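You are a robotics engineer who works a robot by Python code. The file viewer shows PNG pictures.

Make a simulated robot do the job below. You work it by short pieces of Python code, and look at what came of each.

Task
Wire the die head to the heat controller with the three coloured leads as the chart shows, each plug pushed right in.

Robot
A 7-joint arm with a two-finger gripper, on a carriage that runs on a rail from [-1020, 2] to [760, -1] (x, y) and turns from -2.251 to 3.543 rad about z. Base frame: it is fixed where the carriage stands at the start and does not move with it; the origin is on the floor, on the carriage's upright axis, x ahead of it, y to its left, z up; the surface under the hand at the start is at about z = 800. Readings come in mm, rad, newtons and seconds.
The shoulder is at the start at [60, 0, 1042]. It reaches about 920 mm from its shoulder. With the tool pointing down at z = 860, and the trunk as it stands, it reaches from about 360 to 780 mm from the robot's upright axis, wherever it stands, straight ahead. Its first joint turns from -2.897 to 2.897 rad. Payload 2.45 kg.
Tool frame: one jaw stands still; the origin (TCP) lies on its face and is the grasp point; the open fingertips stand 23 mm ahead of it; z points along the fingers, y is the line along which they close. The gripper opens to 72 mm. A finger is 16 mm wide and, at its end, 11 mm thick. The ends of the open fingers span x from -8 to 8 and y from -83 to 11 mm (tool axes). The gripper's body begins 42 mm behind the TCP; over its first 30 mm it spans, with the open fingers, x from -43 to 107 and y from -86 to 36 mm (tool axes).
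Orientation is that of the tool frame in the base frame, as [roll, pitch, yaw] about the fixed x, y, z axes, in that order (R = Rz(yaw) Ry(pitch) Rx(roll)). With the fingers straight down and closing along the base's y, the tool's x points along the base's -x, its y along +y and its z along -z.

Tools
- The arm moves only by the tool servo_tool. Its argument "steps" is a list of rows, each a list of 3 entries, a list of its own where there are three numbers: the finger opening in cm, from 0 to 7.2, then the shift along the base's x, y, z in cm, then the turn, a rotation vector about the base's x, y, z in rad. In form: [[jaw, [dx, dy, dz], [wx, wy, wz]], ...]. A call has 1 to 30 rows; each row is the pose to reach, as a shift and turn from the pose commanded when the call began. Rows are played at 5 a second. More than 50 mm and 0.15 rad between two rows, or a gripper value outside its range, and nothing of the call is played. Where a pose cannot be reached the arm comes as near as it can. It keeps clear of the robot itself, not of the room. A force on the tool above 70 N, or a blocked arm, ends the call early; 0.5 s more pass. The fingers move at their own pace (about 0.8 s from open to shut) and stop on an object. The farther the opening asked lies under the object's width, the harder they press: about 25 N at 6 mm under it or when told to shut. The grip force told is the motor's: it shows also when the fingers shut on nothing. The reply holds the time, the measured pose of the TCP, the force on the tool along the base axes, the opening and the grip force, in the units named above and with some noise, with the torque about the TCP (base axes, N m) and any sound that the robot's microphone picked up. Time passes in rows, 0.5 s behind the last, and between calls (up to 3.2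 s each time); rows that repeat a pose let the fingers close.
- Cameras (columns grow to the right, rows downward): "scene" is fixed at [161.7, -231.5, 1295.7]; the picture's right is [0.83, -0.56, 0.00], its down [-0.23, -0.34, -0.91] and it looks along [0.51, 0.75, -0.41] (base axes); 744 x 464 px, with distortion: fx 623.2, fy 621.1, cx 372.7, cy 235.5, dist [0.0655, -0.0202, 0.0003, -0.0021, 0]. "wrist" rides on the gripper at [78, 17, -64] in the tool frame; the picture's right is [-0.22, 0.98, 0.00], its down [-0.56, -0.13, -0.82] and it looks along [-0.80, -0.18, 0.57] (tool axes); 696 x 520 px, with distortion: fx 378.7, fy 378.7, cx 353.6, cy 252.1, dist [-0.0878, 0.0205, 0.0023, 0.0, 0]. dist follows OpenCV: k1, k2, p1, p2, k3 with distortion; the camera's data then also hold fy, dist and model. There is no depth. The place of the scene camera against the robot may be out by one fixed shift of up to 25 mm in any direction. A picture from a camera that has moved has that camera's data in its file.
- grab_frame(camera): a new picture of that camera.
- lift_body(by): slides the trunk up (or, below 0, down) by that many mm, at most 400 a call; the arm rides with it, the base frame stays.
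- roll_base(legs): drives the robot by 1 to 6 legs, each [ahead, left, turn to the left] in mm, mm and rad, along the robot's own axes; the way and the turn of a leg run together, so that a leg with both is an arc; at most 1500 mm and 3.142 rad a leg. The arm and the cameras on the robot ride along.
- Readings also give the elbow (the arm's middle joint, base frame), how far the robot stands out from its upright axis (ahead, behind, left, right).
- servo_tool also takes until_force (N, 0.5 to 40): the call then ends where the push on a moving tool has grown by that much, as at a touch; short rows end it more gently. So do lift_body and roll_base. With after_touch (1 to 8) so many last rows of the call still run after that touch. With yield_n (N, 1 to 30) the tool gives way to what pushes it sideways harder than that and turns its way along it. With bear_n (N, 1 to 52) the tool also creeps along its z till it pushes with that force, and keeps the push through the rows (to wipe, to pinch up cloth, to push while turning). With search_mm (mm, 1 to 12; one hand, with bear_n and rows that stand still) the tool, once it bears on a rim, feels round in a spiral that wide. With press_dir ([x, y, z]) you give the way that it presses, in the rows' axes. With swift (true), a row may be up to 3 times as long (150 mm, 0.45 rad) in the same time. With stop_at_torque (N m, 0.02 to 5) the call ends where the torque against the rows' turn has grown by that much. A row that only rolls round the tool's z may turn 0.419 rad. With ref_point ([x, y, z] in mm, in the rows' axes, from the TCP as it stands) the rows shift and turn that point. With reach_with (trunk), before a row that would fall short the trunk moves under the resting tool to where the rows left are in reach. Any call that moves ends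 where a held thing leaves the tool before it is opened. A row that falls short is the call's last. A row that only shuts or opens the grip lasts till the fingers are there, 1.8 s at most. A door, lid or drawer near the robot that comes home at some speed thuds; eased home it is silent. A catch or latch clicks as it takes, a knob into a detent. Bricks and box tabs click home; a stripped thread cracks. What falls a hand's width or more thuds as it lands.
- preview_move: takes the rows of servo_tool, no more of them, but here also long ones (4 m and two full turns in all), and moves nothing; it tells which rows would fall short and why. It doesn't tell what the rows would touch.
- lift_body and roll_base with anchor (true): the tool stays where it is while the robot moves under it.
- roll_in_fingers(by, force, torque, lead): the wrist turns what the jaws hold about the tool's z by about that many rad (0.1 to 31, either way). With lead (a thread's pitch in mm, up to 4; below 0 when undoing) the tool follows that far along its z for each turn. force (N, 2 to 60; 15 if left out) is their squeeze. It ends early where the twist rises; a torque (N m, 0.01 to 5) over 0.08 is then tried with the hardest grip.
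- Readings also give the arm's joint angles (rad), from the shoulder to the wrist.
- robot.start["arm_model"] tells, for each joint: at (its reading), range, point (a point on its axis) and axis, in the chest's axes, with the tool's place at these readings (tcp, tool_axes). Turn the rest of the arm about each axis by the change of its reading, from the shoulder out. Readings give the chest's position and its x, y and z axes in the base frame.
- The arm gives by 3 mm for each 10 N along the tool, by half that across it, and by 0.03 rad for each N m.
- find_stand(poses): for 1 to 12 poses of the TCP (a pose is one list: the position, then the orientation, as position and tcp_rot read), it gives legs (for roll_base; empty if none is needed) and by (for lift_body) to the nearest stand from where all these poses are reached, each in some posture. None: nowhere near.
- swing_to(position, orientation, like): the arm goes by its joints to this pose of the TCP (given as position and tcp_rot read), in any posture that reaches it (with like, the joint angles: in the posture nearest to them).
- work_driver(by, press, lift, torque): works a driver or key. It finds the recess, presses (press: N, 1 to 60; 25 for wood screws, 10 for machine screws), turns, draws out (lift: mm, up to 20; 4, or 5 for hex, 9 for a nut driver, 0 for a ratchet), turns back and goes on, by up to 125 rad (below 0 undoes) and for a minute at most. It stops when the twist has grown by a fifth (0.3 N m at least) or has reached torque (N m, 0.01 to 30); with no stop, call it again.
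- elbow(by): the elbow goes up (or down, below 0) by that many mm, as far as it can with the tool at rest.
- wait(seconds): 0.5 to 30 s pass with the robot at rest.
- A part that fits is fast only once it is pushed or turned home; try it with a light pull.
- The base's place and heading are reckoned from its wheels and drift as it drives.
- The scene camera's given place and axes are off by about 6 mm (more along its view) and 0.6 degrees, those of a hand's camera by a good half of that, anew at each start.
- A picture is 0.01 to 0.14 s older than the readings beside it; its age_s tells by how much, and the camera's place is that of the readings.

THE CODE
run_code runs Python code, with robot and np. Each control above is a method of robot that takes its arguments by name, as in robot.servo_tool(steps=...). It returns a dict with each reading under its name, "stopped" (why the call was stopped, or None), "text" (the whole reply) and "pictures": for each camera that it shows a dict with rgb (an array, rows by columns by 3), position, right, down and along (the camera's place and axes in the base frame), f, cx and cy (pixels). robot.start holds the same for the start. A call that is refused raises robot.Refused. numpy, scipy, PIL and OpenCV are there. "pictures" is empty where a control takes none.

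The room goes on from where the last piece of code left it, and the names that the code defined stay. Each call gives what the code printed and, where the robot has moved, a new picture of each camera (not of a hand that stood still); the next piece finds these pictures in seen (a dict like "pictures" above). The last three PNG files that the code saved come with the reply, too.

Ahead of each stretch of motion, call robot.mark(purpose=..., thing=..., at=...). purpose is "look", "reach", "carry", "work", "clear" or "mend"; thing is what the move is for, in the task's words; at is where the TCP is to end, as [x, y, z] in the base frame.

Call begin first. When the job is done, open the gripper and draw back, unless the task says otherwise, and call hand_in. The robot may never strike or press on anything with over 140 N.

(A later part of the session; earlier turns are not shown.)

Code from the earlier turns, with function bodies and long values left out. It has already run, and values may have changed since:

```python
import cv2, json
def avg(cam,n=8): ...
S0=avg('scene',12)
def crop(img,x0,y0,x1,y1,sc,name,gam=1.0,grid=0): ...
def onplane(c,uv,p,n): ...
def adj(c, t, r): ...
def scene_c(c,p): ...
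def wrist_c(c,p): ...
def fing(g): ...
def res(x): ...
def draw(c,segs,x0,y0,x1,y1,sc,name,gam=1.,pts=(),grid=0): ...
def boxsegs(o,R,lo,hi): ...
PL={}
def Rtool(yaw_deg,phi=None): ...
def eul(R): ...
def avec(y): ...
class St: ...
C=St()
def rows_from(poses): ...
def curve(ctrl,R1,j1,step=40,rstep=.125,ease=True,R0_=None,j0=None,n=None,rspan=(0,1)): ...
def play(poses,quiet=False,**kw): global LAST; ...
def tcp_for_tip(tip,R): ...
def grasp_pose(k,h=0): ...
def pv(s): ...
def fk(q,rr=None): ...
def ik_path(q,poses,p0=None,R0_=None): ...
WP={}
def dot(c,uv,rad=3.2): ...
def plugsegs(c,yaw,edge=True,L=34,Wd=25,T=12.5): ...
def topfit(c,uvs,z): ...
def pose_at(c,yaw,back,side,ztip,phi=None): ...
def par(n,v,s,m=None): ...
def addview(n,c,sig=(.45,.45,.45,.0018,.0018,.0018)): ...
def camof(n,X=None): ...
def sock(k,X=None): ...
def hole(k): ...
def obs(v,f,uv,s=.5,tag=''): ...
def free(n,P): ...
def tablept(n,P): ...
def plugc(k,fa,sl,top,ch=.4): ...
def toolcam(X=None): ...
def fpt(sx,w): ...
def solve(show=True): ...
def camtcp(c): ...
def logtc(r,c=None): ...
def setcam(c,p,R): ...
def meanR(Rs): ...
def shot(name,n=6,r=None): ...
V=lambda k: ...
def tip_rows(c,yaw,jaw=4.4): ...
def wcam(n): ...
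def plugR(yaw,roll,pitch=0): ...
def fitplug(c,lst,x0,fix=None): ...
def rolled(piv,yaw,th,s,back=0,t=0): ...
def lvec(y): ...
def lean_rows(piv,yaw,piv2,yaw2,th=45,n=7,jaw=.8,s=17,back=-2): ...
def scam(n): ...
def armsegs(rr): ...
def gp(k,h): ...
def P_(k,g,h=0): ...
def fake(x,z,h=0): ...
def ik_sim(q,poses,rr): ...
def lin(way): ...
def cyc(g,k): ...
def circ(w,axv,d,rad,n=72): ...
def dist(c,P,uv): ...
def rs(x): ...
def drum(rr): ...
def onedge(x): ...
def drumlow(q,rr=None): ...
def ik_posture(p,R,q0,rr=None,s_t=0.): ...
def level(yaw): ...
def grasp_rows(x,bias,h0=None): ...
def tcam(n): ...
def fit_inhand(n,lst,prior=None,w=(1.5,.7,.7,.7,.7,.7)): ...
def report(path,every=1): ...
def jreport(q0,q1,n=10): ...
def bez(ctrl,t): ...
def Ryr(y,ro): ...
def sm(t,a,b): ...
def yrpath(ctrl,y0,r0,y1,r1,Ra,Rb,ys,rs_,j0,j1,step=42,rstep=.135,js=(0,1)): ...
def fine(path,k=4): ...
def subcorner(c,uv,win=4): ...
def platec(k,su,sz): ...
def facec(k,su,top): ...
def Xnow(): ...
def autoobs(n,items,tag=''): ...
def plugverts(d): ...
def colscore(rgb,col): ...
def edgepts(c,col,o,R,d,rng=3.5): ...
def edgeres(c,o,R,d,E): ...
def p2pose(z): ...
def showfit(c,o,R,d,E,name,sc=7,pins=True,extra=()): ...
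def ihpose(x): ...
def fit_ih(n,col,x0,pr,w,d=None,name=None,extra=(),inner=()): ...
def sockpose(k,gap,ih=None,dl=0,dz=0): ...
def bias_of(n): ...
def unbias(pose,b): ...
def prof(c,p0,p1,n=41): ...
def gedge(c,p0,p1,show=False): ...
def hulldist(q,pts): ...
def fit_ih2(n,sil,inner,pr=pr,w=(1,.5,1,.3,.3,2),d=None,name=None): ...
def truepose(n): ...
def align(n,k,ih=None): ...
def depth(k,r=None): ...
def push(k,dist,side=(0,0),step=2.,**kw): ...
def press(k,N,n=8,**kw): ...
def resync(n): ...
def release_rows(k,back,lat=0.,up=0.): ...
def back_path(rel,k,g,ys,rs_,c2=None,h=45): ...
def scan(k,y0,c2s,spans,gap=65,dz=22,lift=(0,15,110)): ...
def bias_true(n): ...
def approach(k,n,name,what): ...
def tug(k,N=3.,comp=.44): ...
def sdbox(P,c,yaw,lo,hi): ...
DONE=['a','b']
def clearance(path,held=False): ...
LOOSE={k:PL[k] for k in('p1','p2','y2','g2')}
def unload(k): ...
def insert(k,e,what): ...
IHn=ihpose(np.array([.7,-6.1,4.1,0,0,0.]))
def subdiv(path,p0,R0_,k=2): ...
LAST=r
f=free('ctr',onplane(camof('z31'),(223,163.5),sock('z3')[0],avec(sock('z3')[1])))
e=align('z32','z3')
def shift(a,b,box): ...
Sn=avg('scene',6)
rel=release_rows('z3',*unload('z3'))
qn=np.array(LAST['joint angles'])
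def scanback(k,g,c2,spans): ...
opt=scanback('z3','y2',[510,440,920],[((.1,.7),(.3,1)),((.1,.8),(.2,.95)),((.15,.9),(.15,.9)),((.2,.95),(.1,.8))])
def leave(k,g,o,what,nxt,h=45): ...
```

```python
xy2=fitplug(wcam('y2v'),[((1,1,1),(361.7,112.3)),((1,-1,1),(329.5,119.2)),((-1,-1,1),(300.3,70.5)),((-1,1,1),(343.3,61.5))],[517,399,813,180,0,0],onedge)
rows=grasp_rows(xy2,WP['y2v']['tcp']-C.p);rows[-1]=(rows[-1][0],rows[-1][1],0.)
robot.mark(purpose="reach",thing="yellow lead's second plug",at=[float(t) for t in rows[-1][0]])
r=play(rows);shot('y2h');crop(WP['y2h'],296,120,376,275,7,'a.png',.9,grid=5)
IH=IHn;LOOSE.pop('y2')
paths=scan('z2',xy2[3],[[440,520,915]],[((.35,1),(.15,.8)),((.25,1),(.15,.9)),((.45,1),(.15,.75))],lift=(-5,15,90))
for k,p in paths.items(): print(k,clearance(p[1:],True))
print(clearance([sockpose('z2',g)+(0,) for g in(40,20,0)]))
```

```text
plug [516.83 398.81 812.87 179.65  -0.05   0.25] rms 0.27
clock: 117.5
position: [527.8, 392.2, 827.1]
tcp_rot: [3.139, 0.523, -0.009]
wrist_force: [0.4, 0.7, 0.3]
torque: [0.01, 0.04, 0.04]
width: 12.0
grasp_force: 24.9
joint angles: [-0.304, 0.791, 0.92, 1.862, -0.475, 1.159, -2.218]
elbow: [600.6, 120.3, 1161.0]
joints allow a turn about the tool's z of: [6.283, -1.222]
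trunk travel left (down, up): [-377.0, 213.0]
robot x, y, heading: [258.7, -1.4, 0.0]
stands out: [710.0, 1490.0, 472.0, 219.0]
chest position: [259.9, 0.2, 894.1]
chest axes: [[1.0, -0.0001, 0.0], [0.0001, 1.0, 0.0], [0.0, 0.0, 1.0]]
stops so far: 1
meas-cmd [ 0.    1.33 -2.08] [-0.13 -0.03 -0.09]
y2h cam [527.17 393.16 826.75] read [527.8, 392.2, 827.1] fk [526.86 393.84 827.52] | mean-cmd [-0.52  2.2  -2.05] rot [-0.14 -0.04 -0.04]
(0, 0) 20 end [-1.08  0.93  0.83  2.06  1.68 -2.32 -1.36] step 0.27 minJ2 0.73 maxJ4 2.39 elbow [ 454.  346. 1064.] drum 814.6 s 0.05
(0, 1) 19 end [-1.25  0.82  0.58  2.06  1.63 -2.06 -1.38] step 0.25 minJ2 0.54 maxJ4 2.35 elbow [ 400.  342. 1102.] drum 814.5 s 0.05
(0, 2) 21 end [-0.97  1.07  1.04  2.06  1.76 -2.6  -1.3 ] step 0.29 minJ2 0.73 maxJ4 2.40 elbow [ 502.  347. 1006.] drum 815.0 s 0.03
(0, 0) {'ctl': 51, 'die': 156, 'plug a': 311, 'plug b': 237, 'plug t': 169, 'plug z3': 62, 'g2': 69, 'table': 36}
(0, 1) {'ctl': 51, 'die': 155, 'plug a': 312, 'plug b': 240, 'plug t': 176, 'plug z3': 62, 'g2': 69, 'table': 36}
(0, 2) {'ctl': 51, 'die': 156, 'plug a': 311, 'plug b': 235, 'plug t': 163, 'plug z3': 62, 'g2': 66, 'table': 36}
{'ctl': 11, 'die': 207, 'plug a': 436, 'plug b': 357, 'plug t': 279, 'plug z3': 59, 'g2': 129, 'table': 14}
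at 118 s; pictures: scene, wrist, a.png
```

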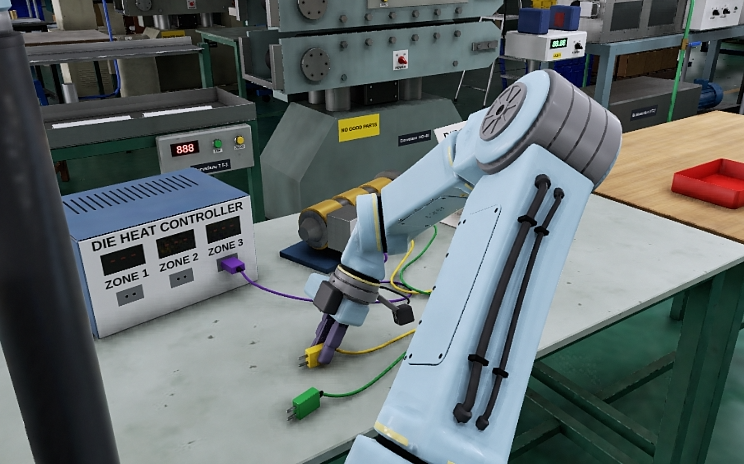

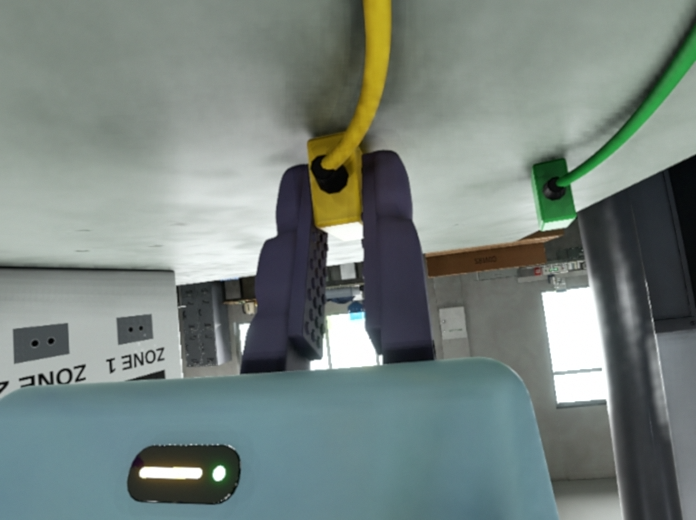

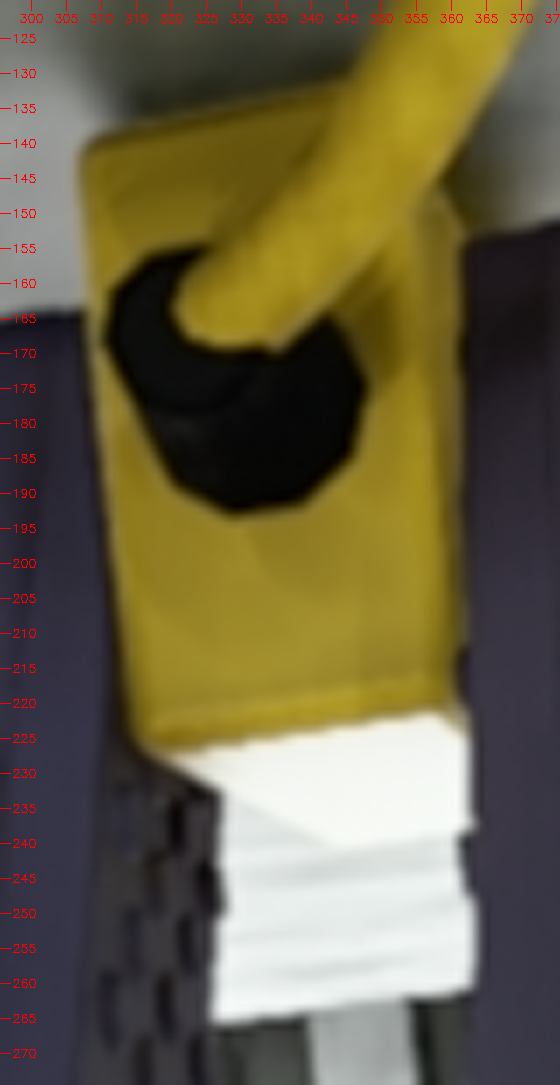

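```python
path=paths[0,1];txt=pv(path);print(txt)
if txt.startswith('every'):
    robot.mark(purpose="carry",thing="yellow lead's second plug to the zone 2 socket",at=[float(t) for t in path[-1][0]])
    r=play(path);shot('z21');crop(WP['z21'],200,60,520,330,4,'a.png',.8,grid=10);crop(WP['z21'],296,120,376,275,7,'b.png',.9,grid=5)
```

```text
every row is in reach
clock: 121.8
position: [410.6, 555.6, 872.0]
tcp_rot: [-1.624, 0.008, -0.917]
wrist_force: [0.5, -0.1, 0.2]
torque: [0.02, 0.04, 0.02]
width: 12.0
grasp_force: 25.1
joint angles: [-1.279, 0.813, 0.55, 2.056, 1.623, -2.028, -1.388]
elbow: [384.0, 308.1, 1152.4]
joints allow a turn about the tool's z of: [4.363, -1.571]
trunk travel left (down, up): [-377.0, 213.0]
robot x, y, heading: [258.7, -1.4, 0.0]
stands out: [710.0, 1490.0, 576.0, 219.0]
chest position: [259.9, 0.1, 893.7]
chest axes: [[1.0, -0.0002, -0.0001], [0.0002, 1.0, 0.0001], [0.0001, -0.0001, 1.0]]
stops so far: 1
meas-cmd [-0.66  2.27  0.  ] [-0.17  0.35 -0.07]
z21 cam [411.55 555.06 868.05] read [410.6, 555.6, 872.0] fk [410.44 555.08 870.52] | mean-cmd [-0.4   1.92 -1.81] rot [-0.19  0.23 -0.02]
at 122 s; pictures: scene, wrist, a.png, b.png
```

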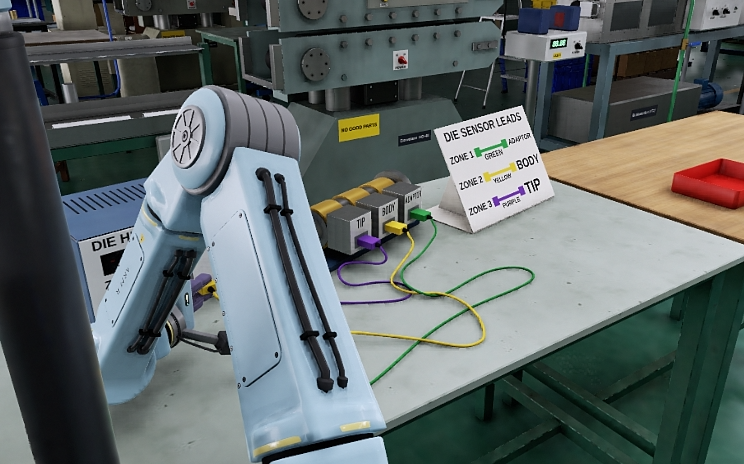

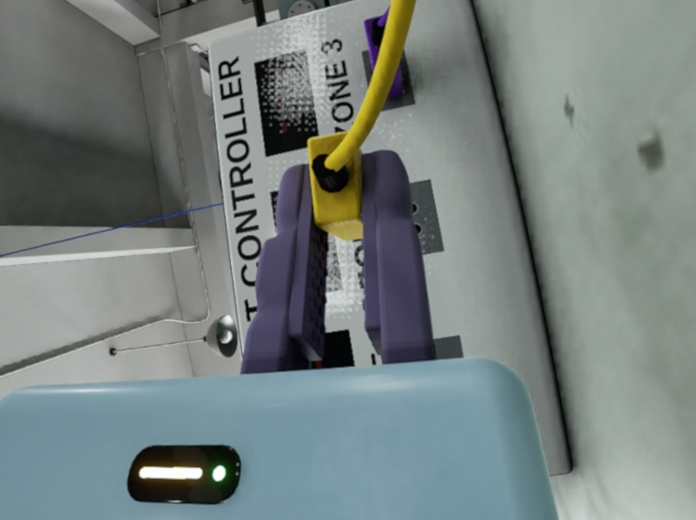

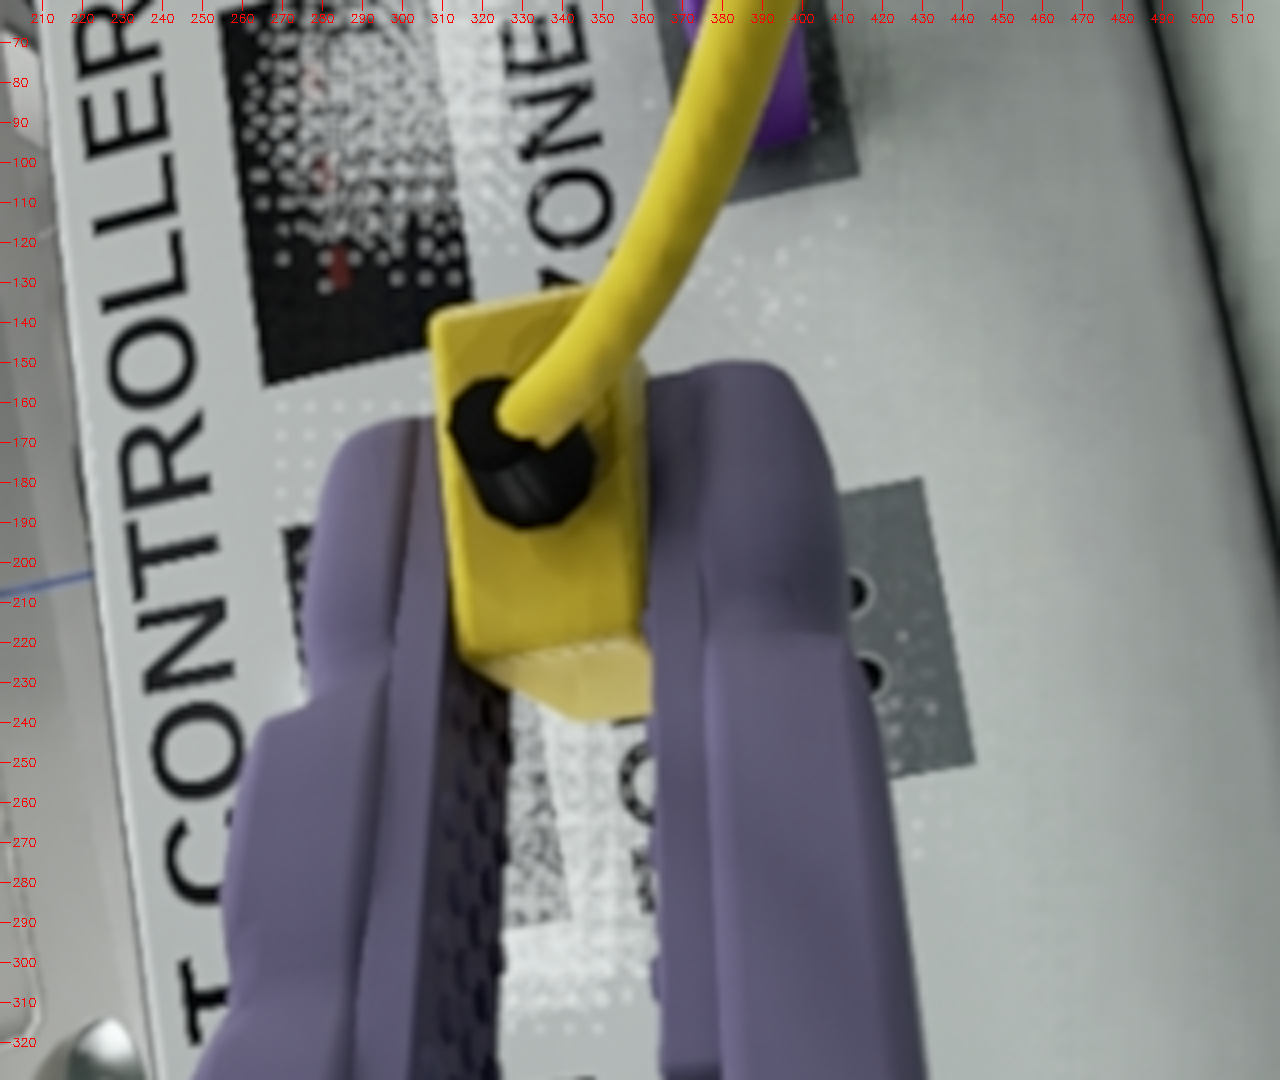

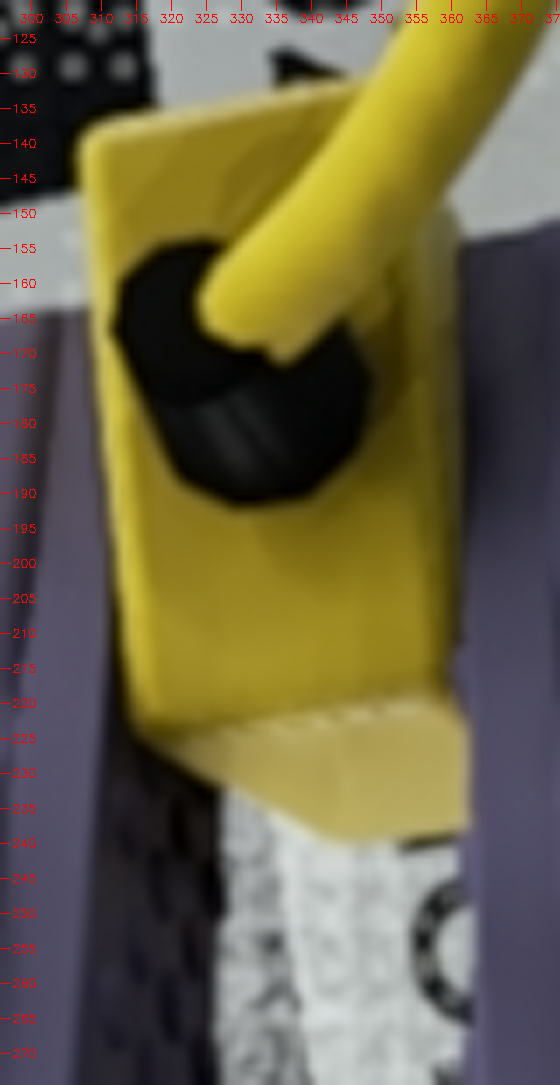

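```python
addview('z21',WP['z21'],(1.2,1.2,1.,.002,.002,.003))
autoobs('z21',[('p','z2',1,-1,(430,178.7)),('p','z2',-1,-1,(443.5,250.3)),('p','z3',-1,-1,(414.5,103.3)),('p','z1',1,-1)])
solve(False);print(V('ctl'),V('v_z21'))
xi=fit_ih2('z21',[(350,239.5),(357,238.6),(318,135.9),(342,131.4),(307.4,150),(312.5,205),(330,232.6),(338,237.4),(360.5,149.5)],[(330,223.8),(350,220.6)],pr=np.array([.7,-6.,5,0,0,0]))
IH=ihpose(xi)
approach('z2','z21','z22',"yellow lead's second plug to the zone 2 socket")
```

```text
z21 ('p', 'z2', 1, -1) pred [429.73 180.28] meas [429.89 178.57]
z21 ('p', 'z2', -1, -1) pred [443.62 252.67] meas [443.62 250.42]
z21 ('p', 'z3', -1, -1) pred [414.56 104.61] meas [414.65 103.52]
z21 ('p', 'z1', 1, -1) pred [459.08 337.15] meas [458.9  334.68]
S rms 0.36 
v1 rms 0.41 [("('p', 't')", (np.float64(0.9), np.float64(-1.2)))]
v2 rms 0.29 
W0 rms 0.39 
T rms 0.26 
v3 rms 0.03 
v4 rms 0.28 
v5 rms 0.21 
a1 rms 0.72 
a2 rms 0.68 
b1 rms 0.25 
b2 rms 0.27 
t1 rms 0.34 
t2 rms 0.11 
p2v rms 0.12 
z31 rms 0.14 
z32 rms 0.09 
z21 rms 0.11 
[414.94 649.33 854.7    7.57  80.19] [-0.65 -0.79  0.21  0.   -0.    0.  ]
z21 in hand [ 1.03 -6.14  4.77  0.02  0.25 -0.65] res [-0.24 -0.21 -0.27 -0.25  0.13  0.12  0.23  0.47  0.68 -0.14 -0.41]
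   pin tips px [361.01 198.19] [364.09 225.7 ]
bias [-1.09  1.13 -1.59]
body face from panel (along,left,up) [-17.78   0.76   0.84] force (along,left,up) [0.44 0.24 0.  ] torque [-0.02, -0.01, 0.01] | stopped: None width 12.0 24.9
z22 cam [405.72 599.9  849.84] read [405.3, 599.3, 850.9] fk [404.89 600.49 849.84] | mean-cmd [-1.79  2.26 -1.29] rot [0.13 0.45 0.13]
drum (np.float64(812.6723628749237), np.float64(0.10224564062383337))
at 124 s; pictures: scene, wrist, a.png
```

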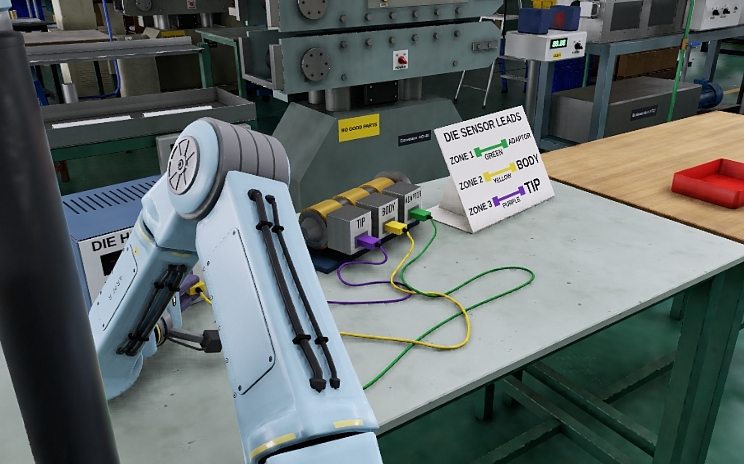

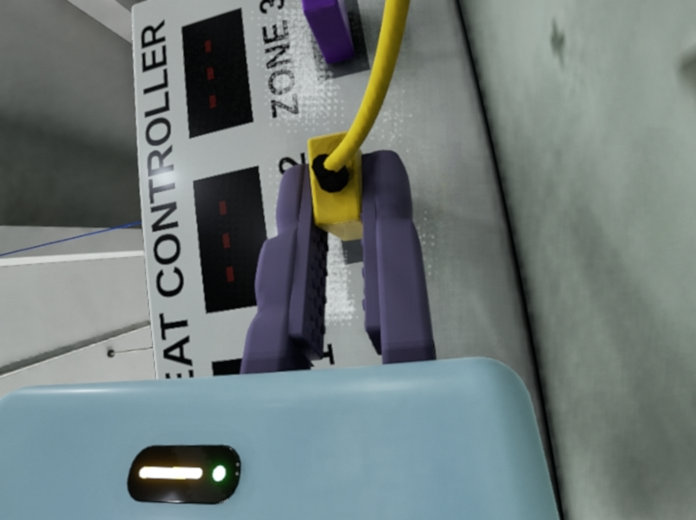

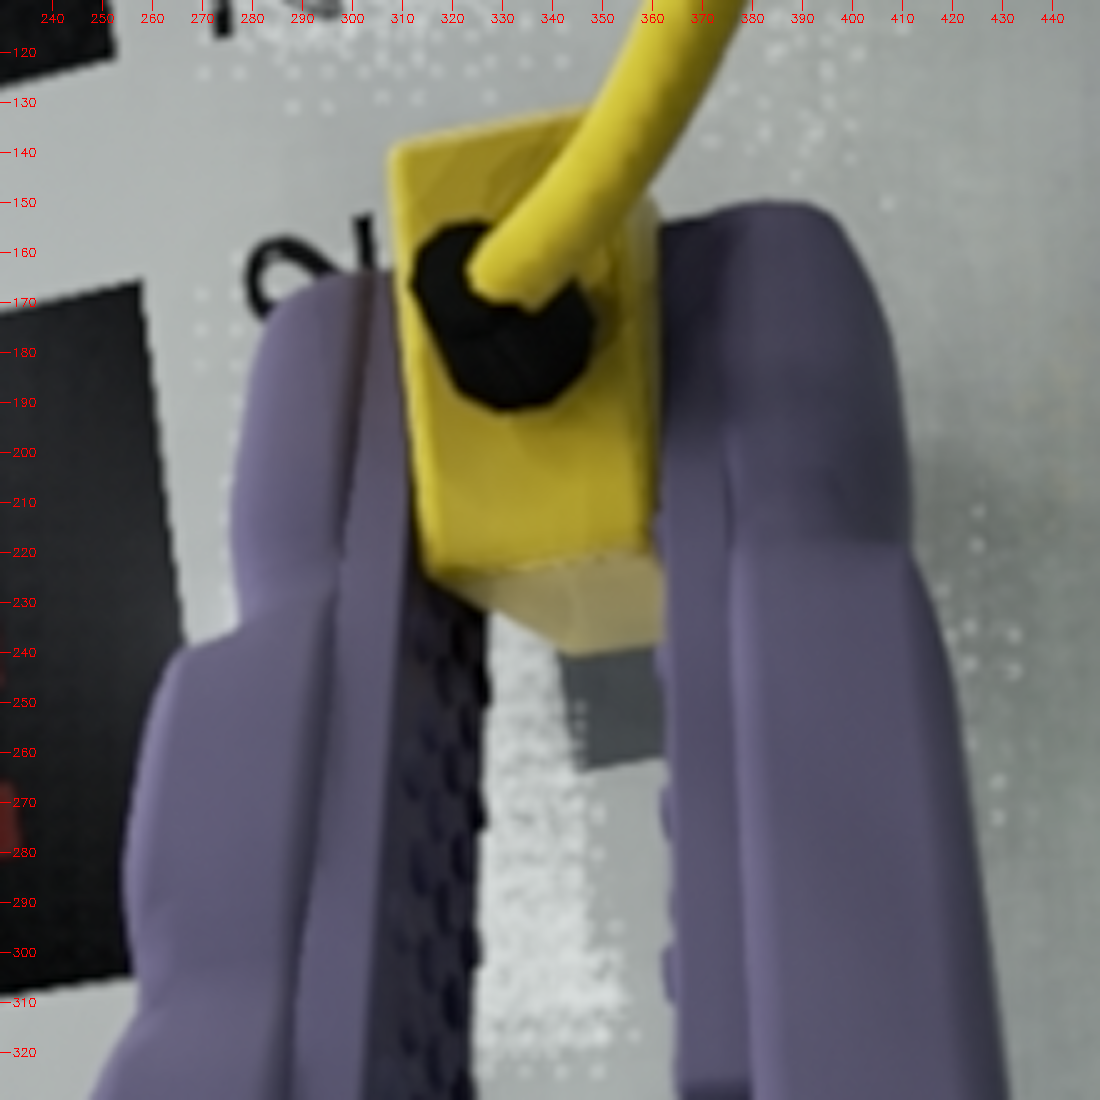

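```python
addview('z22',WP['z22'],(1.,1.,.8,.002,.002,.003))
obs('z22',platec('z2',-1,1),(344.1,264.3),.5,'p')
autoobs('z22',[('p','z3',-1,-1)])
solve(False);print(V('ctl'),V('v_z22'));e=align('z22','z2')
if np.abs(e[1:]).max()<2:
    r=insert('z2',e,"yellow plug into the zone 2 socket");shot('z23');crop(WP['z23'],230,110,450,330,5,'a.png',.8,grid=10)
```

```text
z22 ('p', 'z3', -1, -1) pred [368.9   68.09] meas [370.55  68.98]
S rms 0.36 
v1 rms 0.4 [("('p', 't')", (np.float64(0.9), np.float64(-1.2)))]
v2 rms 0.29 
W0 rms 0.39 
T rms 0.24 
v3 rms 0.03 
v4 rms 0.27 
v5 rms 0.21 
a1 rms 0.74 
a2 rms 0.67 
b1 rms 0.27 
b2 rms 0.27 
t1 rms 0.35 
t2 rms 0.12 
p2v rms 0.12 
z31 rms 0.14 
z32 rms 0.1 
z21 rms 0.1 
z22 rms 0.35 
[414.88 649.31 854.67   7.62  80.17] [ 0.27  0.16  0.18  0.   -0.   -0.  ]
pin tip minus hole (along, left, up): [-3.69  0.17  1.  ] [-3.69  0.19  0.5 ] axis off (left, up) deg [ 0.03 -0.66]
body face from panel (along,left,up) [-9.7  -0.98  0.44] force (along,left,up) [-6.77 -0.81  1.  ] torque [0.08, -0.07, -0.11] | stopped: None width 12.0 25.3
body face from panel (along,left,up) [-9.7  -0.98  0.44] force (along,left,up) [-6.77 -0.81  1.  ] torque [0.08, -0.07, -0.11] | stopped: None width 12.0 25.3
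body face from panel (along,left,up) [ 0.75 -0.5   0.62] force (along,left,up) [-22.63   1.31  -0.5 ] torque [0.2, -0.14, -0.18] | stopped: None width 12.0 24.8
    heard: snap
z23 cam [404.36 619.07 850.92] read [403.8, 619.1, 850.4] fk [403.26 618.02 849.47] | mean-cmd [ 0.01 -0.37 -0.14] rot [-0.02  0.01  0.04]
at 128 s; pictures: scene, wrist, a.png
```

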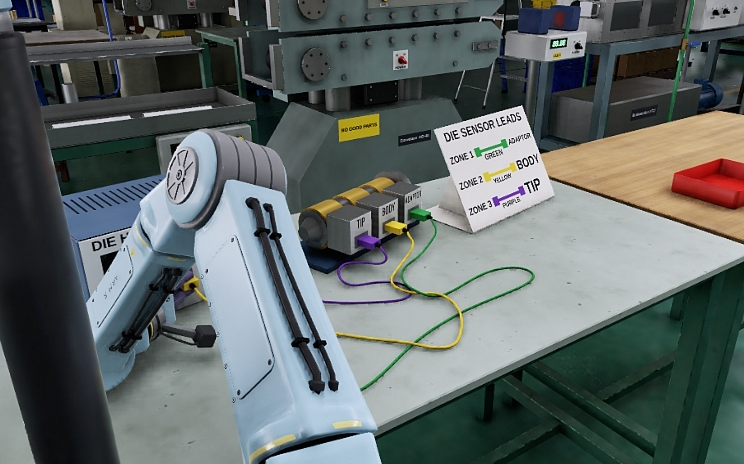

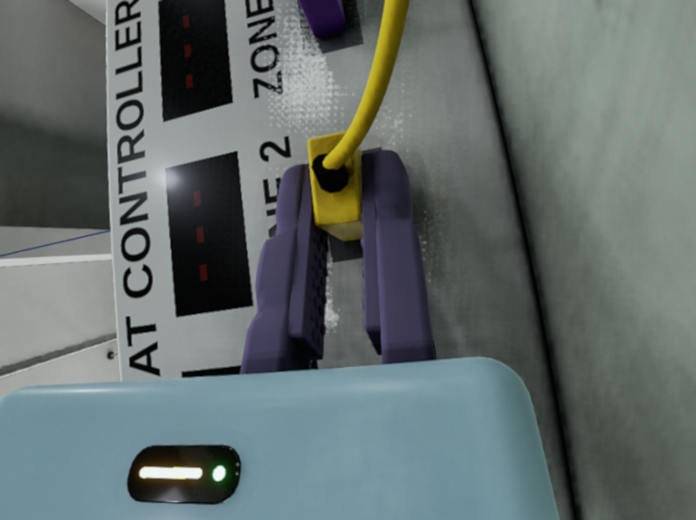

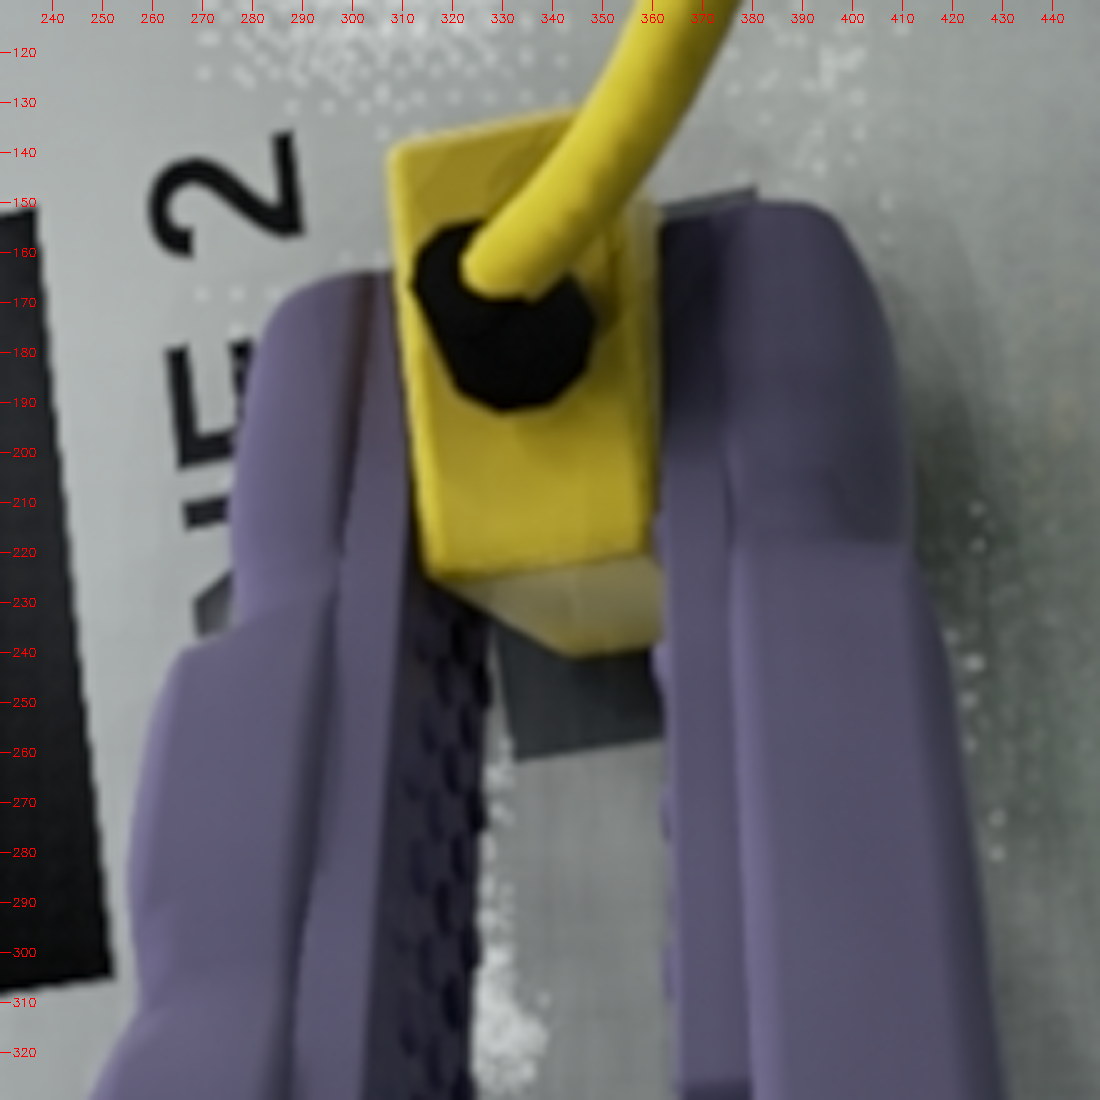

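```python
r=tug('z2',3,.33);DONE.append('z2')
# green plug's present place from the last hand picture that showed it
xg2=fitplug(wcam('y2v'),[((1,1,1),(549,136.5)),((1,-1,1),(522,143.3)),((-1,-1,1),(521,117.5)),((-1,1,1),(553.7,109.5)),((-1,-1,-1),(511.5,66)),((-1,1,-1),(542,58))],[456,321,813,194,0,0],onedge)
PL['g2']=(xg2[:3],xg2[3]);LOOSE['g2']=PL['g2']
rel=release_rows('z2',*unload('z2'));qn=np.array(LAST['joint angles'])
opt=scanback('z2','g2',[450,390,925],[((.1,.8),(.2,.95)),((.15,.9),(.15,.9)),((.2,.95),(.1,.8)),((.17,.92),(.12,.85))])
```

```text
pull 8.456552550093686 [0.56, 7.43, -2.11]
body face from panel (along,left,up) [ 0.54 -1.03  0.9 ] force (along,left,up) [ 6.89 -0.52 -1.2 ] torque [-0.09, -0.18, 0.05] | stopped: None width 12.0 24.8
plug [456.68 321.05 812.9  193.8   -0.04  -0.3 ] rms 0.34
0 21 end [-0.09  0.69  1.21  2.1  -0.56  1.25 -2.29] maxstep 0.24 elbow [ 584.   59. 1198.] {'ctl': 30, 'die': 223, 'plug a': 371, 'plug b': 296, 'plug t': 224, 'plug z3': 86, 'plug z2': 6, 'g2': 23, 'table': 29}
1 20 end [-0.28  0.5   0.88  2.1  -0.3   1.22 -2.58] maxstep 0.27 elbow [ 520.   88. 1237.] {'ctl': 30, 'die': 225, 'plug a': 380, 'plug b': 308, 'plug t': 240, 'plug z3': 86, 'plug z2': 6, 'g2': 23, 'table': 29}
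2 21 end [-0.01  1.16  1.66  2.1   2.95 -1.56 -4.06] maxstep 0.96 elbow [ 691.   41. 1058.] {'ctl': 30, 'die': 217, 'plug a': 386, 'plug b': 315, 'plug t': 248, 'plug z3': 86, 'plug z2': 6, 'g2': 23, 'table': 29}
3 20 end [-0.46  0.43  0.63  2.1  -0.18  1.24 -2.74] maxstep 0.35 elbow [ 486.  106. 1250.] {'ctl': 30, 'die': 221, 'plug a': 382, 'plug b': 310, 'plug t': 243, 'plug z3': 86, 'plug z2': 6, 'g2': 23, 'table': 29}
at 130 s; pictures: scene, wrist
```

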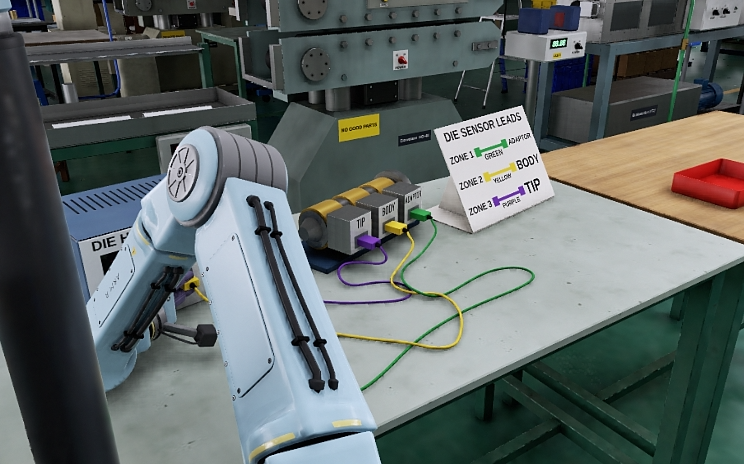

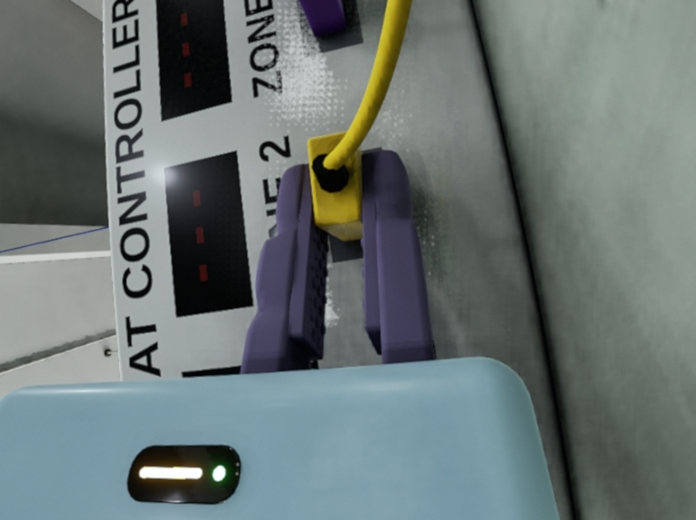

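```python
leave('z2','g2',opt[0],"yellow plug in the zone 2 socket","green lead's second plug")
```

```text
every row is in reach
None [0.0, -0.8, 0.1] 30.2
z26 cam [381.1  602.73 847.96] read [382.3, 601.1, 848.1] fk [382.2  601.11 848.09] | mean-cmd [-0.07 -0.17 -1.55] rot [-0.23 -0.03 -0.26]
clock: 135.9
position: [467.4, 318.6, 874.0]
tcp_rot: [3.134, 0.525, 0.232]
wrist_force: [0.0, 0.1, 0.3]
torque: [0.02, -0.01, 0.0]
width: 33.4
grasp_force: 0.0
joint angles: [-0.099, 0.686, 1.203, 2.094, -0.555, 1.253, -2.293]
elbow: [584.8, 64.3, 1197.1]
joints allow a turn about the tool's z of: [6.283, -1.222]
trunk travel left (down, up): [-377.0, 213.0]
robot x, y, heading: [258.7, -1.4, 0.0]
stands out: [710.0, 1490.0, 408.0, 219.0]
chest position: [260.0, -1.9, 893.6]
chest axes: [[1.0, -0.0001, 0.0], [0.0001, 1.0, 0.0], [0.0, 0.0, 1.0]]
stops so far: 1
meas-cmd [-1.38  2.81  1.08] [-0.38 -0.01 -0.29]
g2v cam [469.74 316.39 872.48] read [467.4, 318.6, 874.0] fk [469.   316.79 873.7 ] | mean-cmd [-0.07  1.48  0.48] rot [-0.27  0.02 -0.22]
at 136 s; pictures: scene, wrist, a.png, b.png
```

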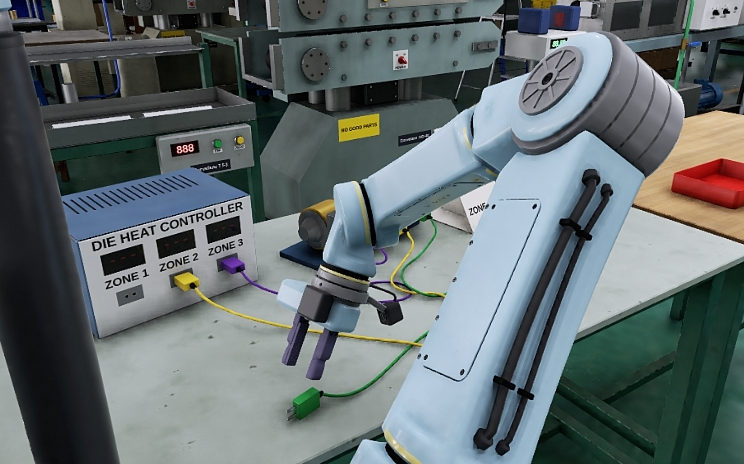

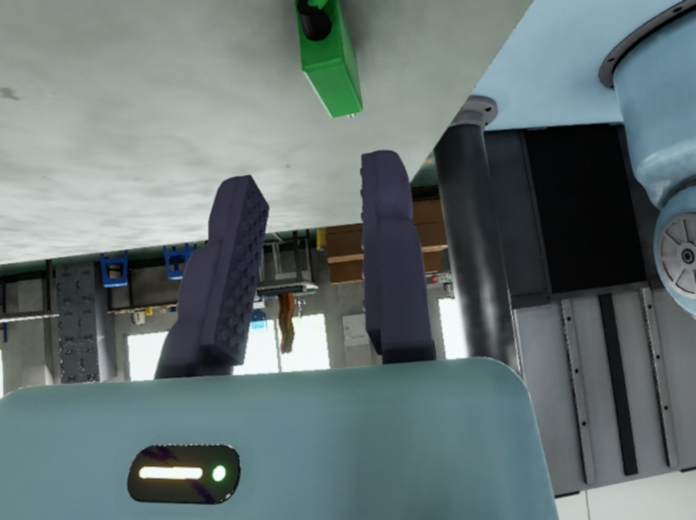

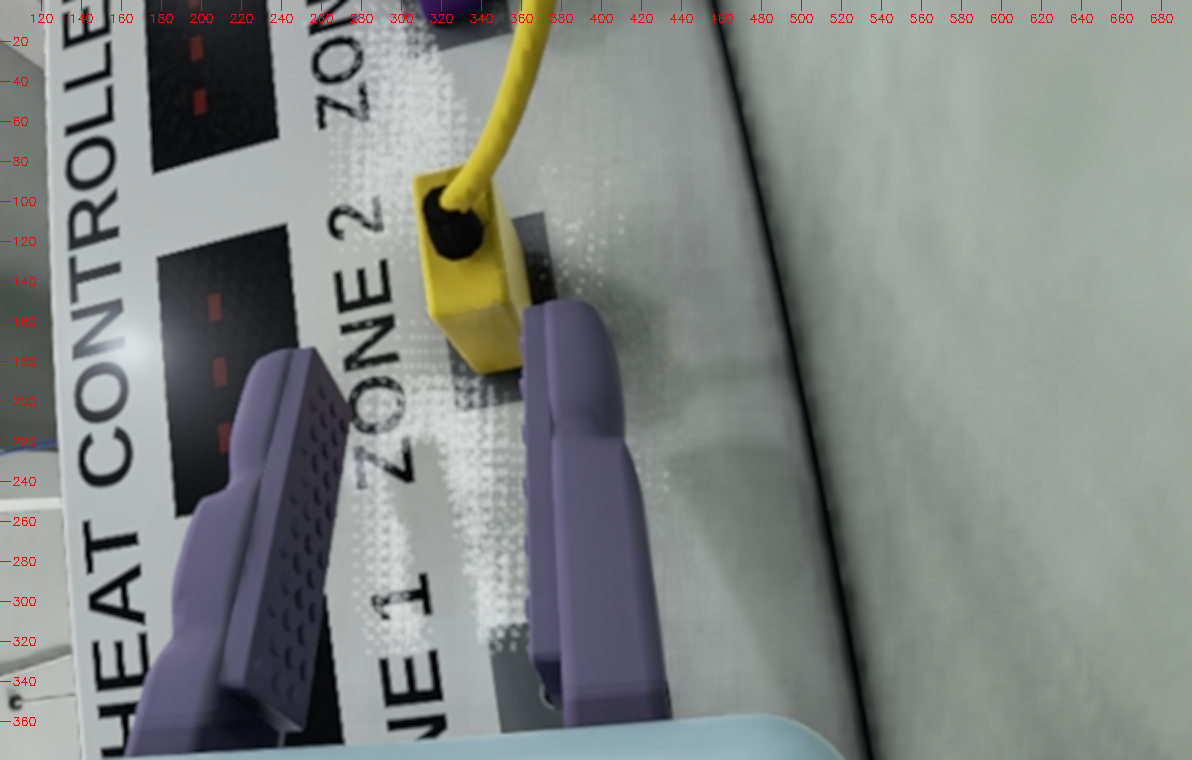

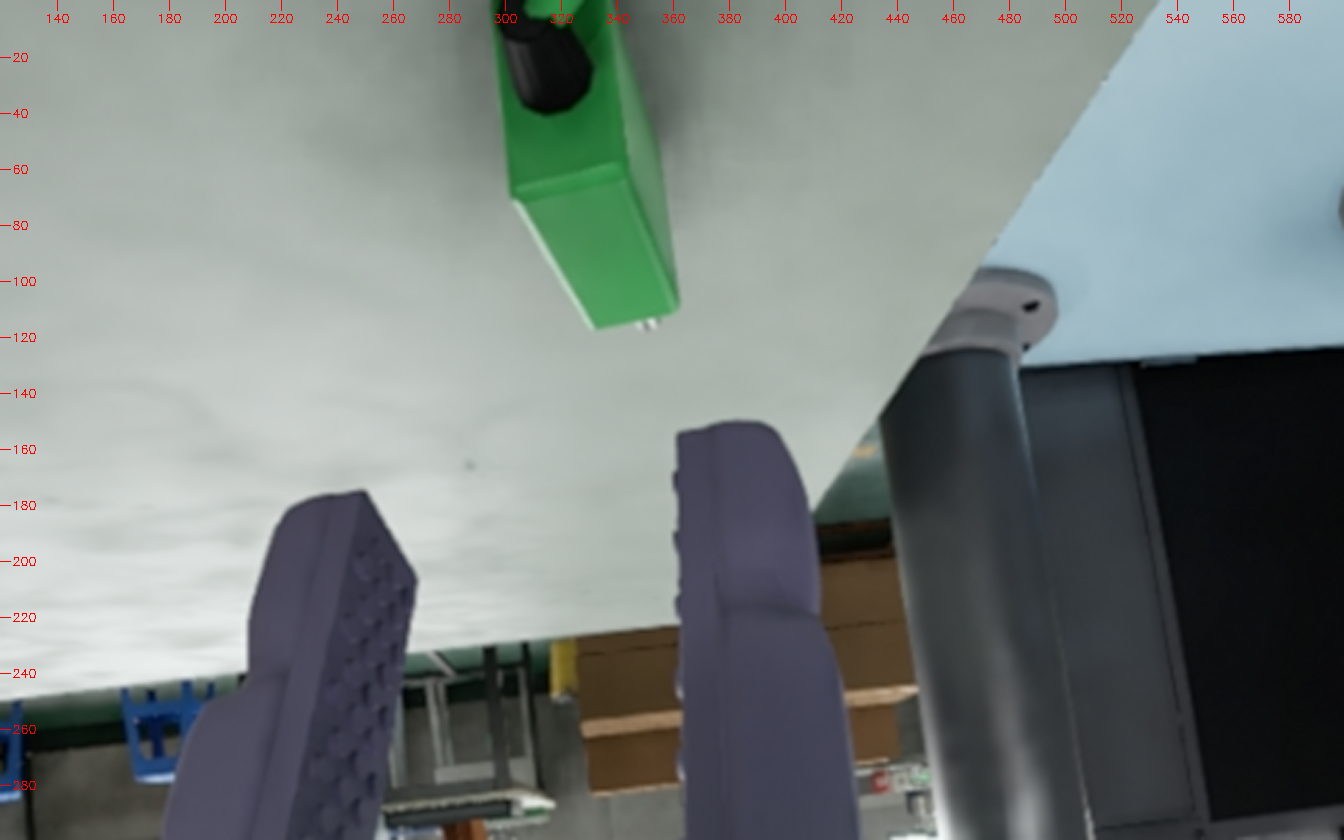

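```python
xg2=fitplug(wcam('g2v'),[((1,1,1),(362.5,110.3)),((1,-1,1),(331,117.7)),((-1,-1,1),(301.5,69.5)),((-1,1,1),(344,60.5))],[457,321,813,194,0,0],onedge)
rows=grasp_rows(xg2,WP['g2v']['tcp']-C.p);rows[-1]=(rows[-1][0],rows[-1][1],0.)
robot.mark(purpose="reach",thing="green lead's second plug",at=[float(t) for t in rows[-1][0]])
r=play(rows);shot('g2h');crop(WP['g2h'],296,120,376,275,7,'a.png',.9,grid=5)
IH=IHn;LOOSE.pop('g2')
paths=scan('z1',xg2[3],[[375,490,915]],[((.25,1),(.15,.9)),((.2,1),(.2,.95)),((.15,1),(.15,.95)),((.15,.95),(.25,1))],lift=(-5,20,90))
for k,p in paths.items(): print(k,clearance(p[1:],True),pv(p+[sockpose('z1',g)+(0,) for g in(19,-8)]))
print(clearance([sockpose('z1',g)+(0,) for g in(40,20,0)]))
```

```text
plug [455.22 319.57 813.1  193.8   -0.05   0.12] rms 0.38
clock: 137.8
position: [466.4, 315.7, 828.3]
tcp_rot: [3.133, 0.527, 0.232]
wrist_force: [-0.7, -0.2, -0.1]
torque: [0.0, -0.01, -0.01]
width: 11.9
grasp_force: 25.4
joint angles: [-0.157, 0.757, 1.121, 2.143, -0.586, 1.122, -2.227]
elbow: [603.0, 78.0, 1174.8]
joints allow a turn about the tool's z of: [6.283, -1.222]
trunk travel left (down, up): [-377.0, 213.0]
robot x, y, heading: [258.7, -1.4, 0.0]
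stands out: [710.0, 1490.0, 406.0, 219.0]
chest position: [260.0, -1.9, 893.6]
chest axes: [[1.0, -0.0001, 0.0], [0.0001, 1.0, 0.0], [0.0, 0.0, 1.0]]
stops so far: 1
meas-cmd [-0.52  0.93  0.94] [-0.46  0.09 -0.26]
g2h cam [467.57 315.29 828.12] read [466.4, 315.7, 828.3] fk [466.5  315.05 828.42] | mean-cmd [-0.1   0.57  0.92] rot [-0.44  0.16 -0.28]
(0, 0) 20 end [-1.46  0.82  0.55  2.04  1.84 -2.15 -1.31] step 0.26 minJ2 0.48 maxJ4 2.49 elbow [ 341.  349. 1101.] drum 812.9 s 0.12
(0, 1) 20 end [-1.54  0.79  0.44  2.04  1.82 -2.04 -1.33] step 0.24 minJ2 0.39 maxJ4 2.46 elbow [ 318.  343. 1111.] drum 813.3 s 0.10
(0, 2) 20 end [-1.52  0.79  0.46  2.04  1.82 -2.06 -1.33] step 0.24 minJ2 0.39 maxJ4 2.47 elbow [ 321.  344. 1110.] drum 813.2 s 0.10
(0, 3) 20 end [-1.66  0.75  0.27  2.04  1.79 -1.89 -1.37] step 0.27 minJ2 0.30 maxJ4 2.41 elbow [ 285.  334. 1122.] drum 813.8 s 0.08
(0, 0) {'ctl': 51, 'die': 245, 'plug a': 383, 'plug b': 309, 'plug t': 239, 'plug z3': 140, 'plug z2': 62, 'table': 36} every row is in reach
(0, 1) {'ctl': 51, 'die': 241, 'plug a': 385, 'plug b': 313, 'plug t': 245, 'plug z3': 139, 'plug z2': 62, 'table': 36} every row is in reach
(0, 2) {'ctl': 51, 'die': 244, 'plug a': 387, 'plug b': 315, 'plug t': 249, 'plug z3': 139, 'plug z2': 62, 'table': 36} every row is in reach
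(0, 3) {'ctl': 51, 'die': 236, 'plug a': 388, 'plug b': 316, 'plug t': 249, 'plug z3': 136, 'plug z2': 60, 'table': 36} every row is in reach
{'ctl': 11, 'die': 286, 'plug a': 516, 'plug b': 437, 'plug t': 359, 'plug z3': 139, 'plug z2': 59, 'table': 14}
at 138 s; pictures: scene, wrist, a.png
```

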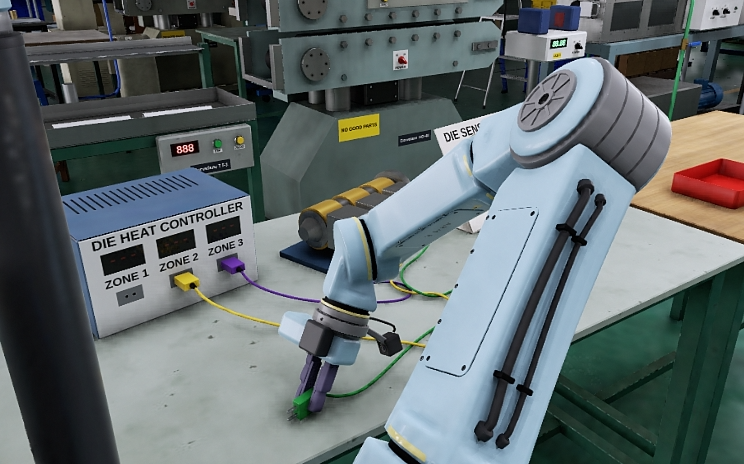

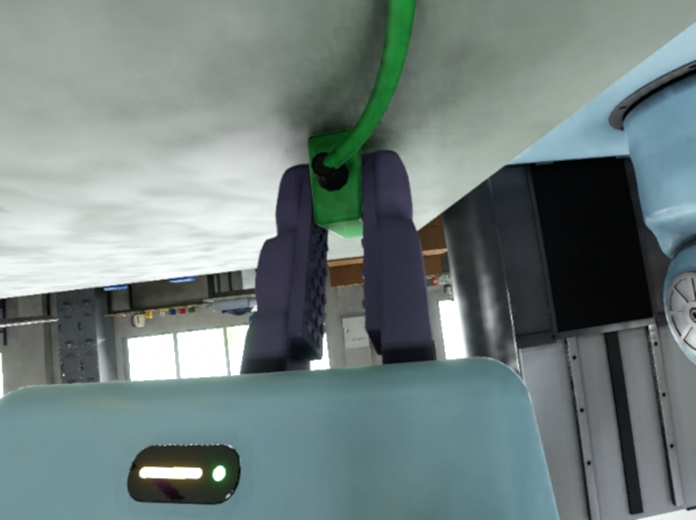

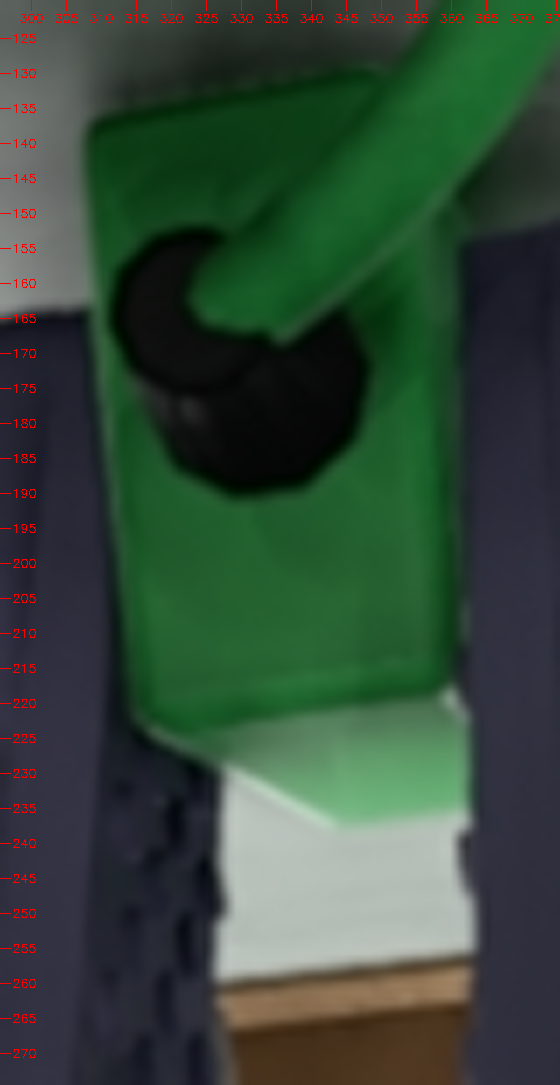

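```python
path=paths[0,2]
robot.mark(purpose="carry",thing="green lead's second plug to the zone 1 socket",at=[float(t) for t in path[-1][0]])
r=play(path);shot('z11');crop(WP['z11'],200,60,520,330,4,'a.png',.8,grid=10);crop(WP['z11'],296,120,376,275,7,'b.png',.9,grid=5)
```

```text
clock: 142.3
position: [331.0, 541.8, 872.0]
tcp_rot: [-1.621, 0.009, -0.912]
wrist_force: [0.6, -1.3, -0.3]
torque: [-0.04, 0.0, 0.01]
width: 11.9
grasp_force: 24.5
joint angles: [-1.527, 0.785, 0.454, 2.04, 1.817, -2.049, -1.332]
elbow: [319.4, 311.0, 1156.3]
joints allow a turn about the tool's z of: [4.363, -1.745]
trunk travel left (down, up): [-377.0, 213.0]
robot x, y, heading: [258.7, -1.4, 0.0]
stands out: [710.0, 1490.0, 565.0, 219.0]
chest position: [260.2, -1.0, 892.4]
chest axes: [[1.0, -0.0002, -0.0001], [0.0002, 1.0, 0.0001], [0.0001, -0.0001, 1.0]]
stops so far: 1
meas-cmd [-1.05 -0.8   0.01] [-0.02  0.25  0.16]
z11 cam [332.07 543.65 870.58] read [331.0, 541.8, 872.0] fk [331.2  543.02 872.25] | mean-cmd [-0.63  0.22 -0.38] rot [-0.05  0.14  0.22]
at 142 s; pictures: scene, wrist, a.png, b.png
```

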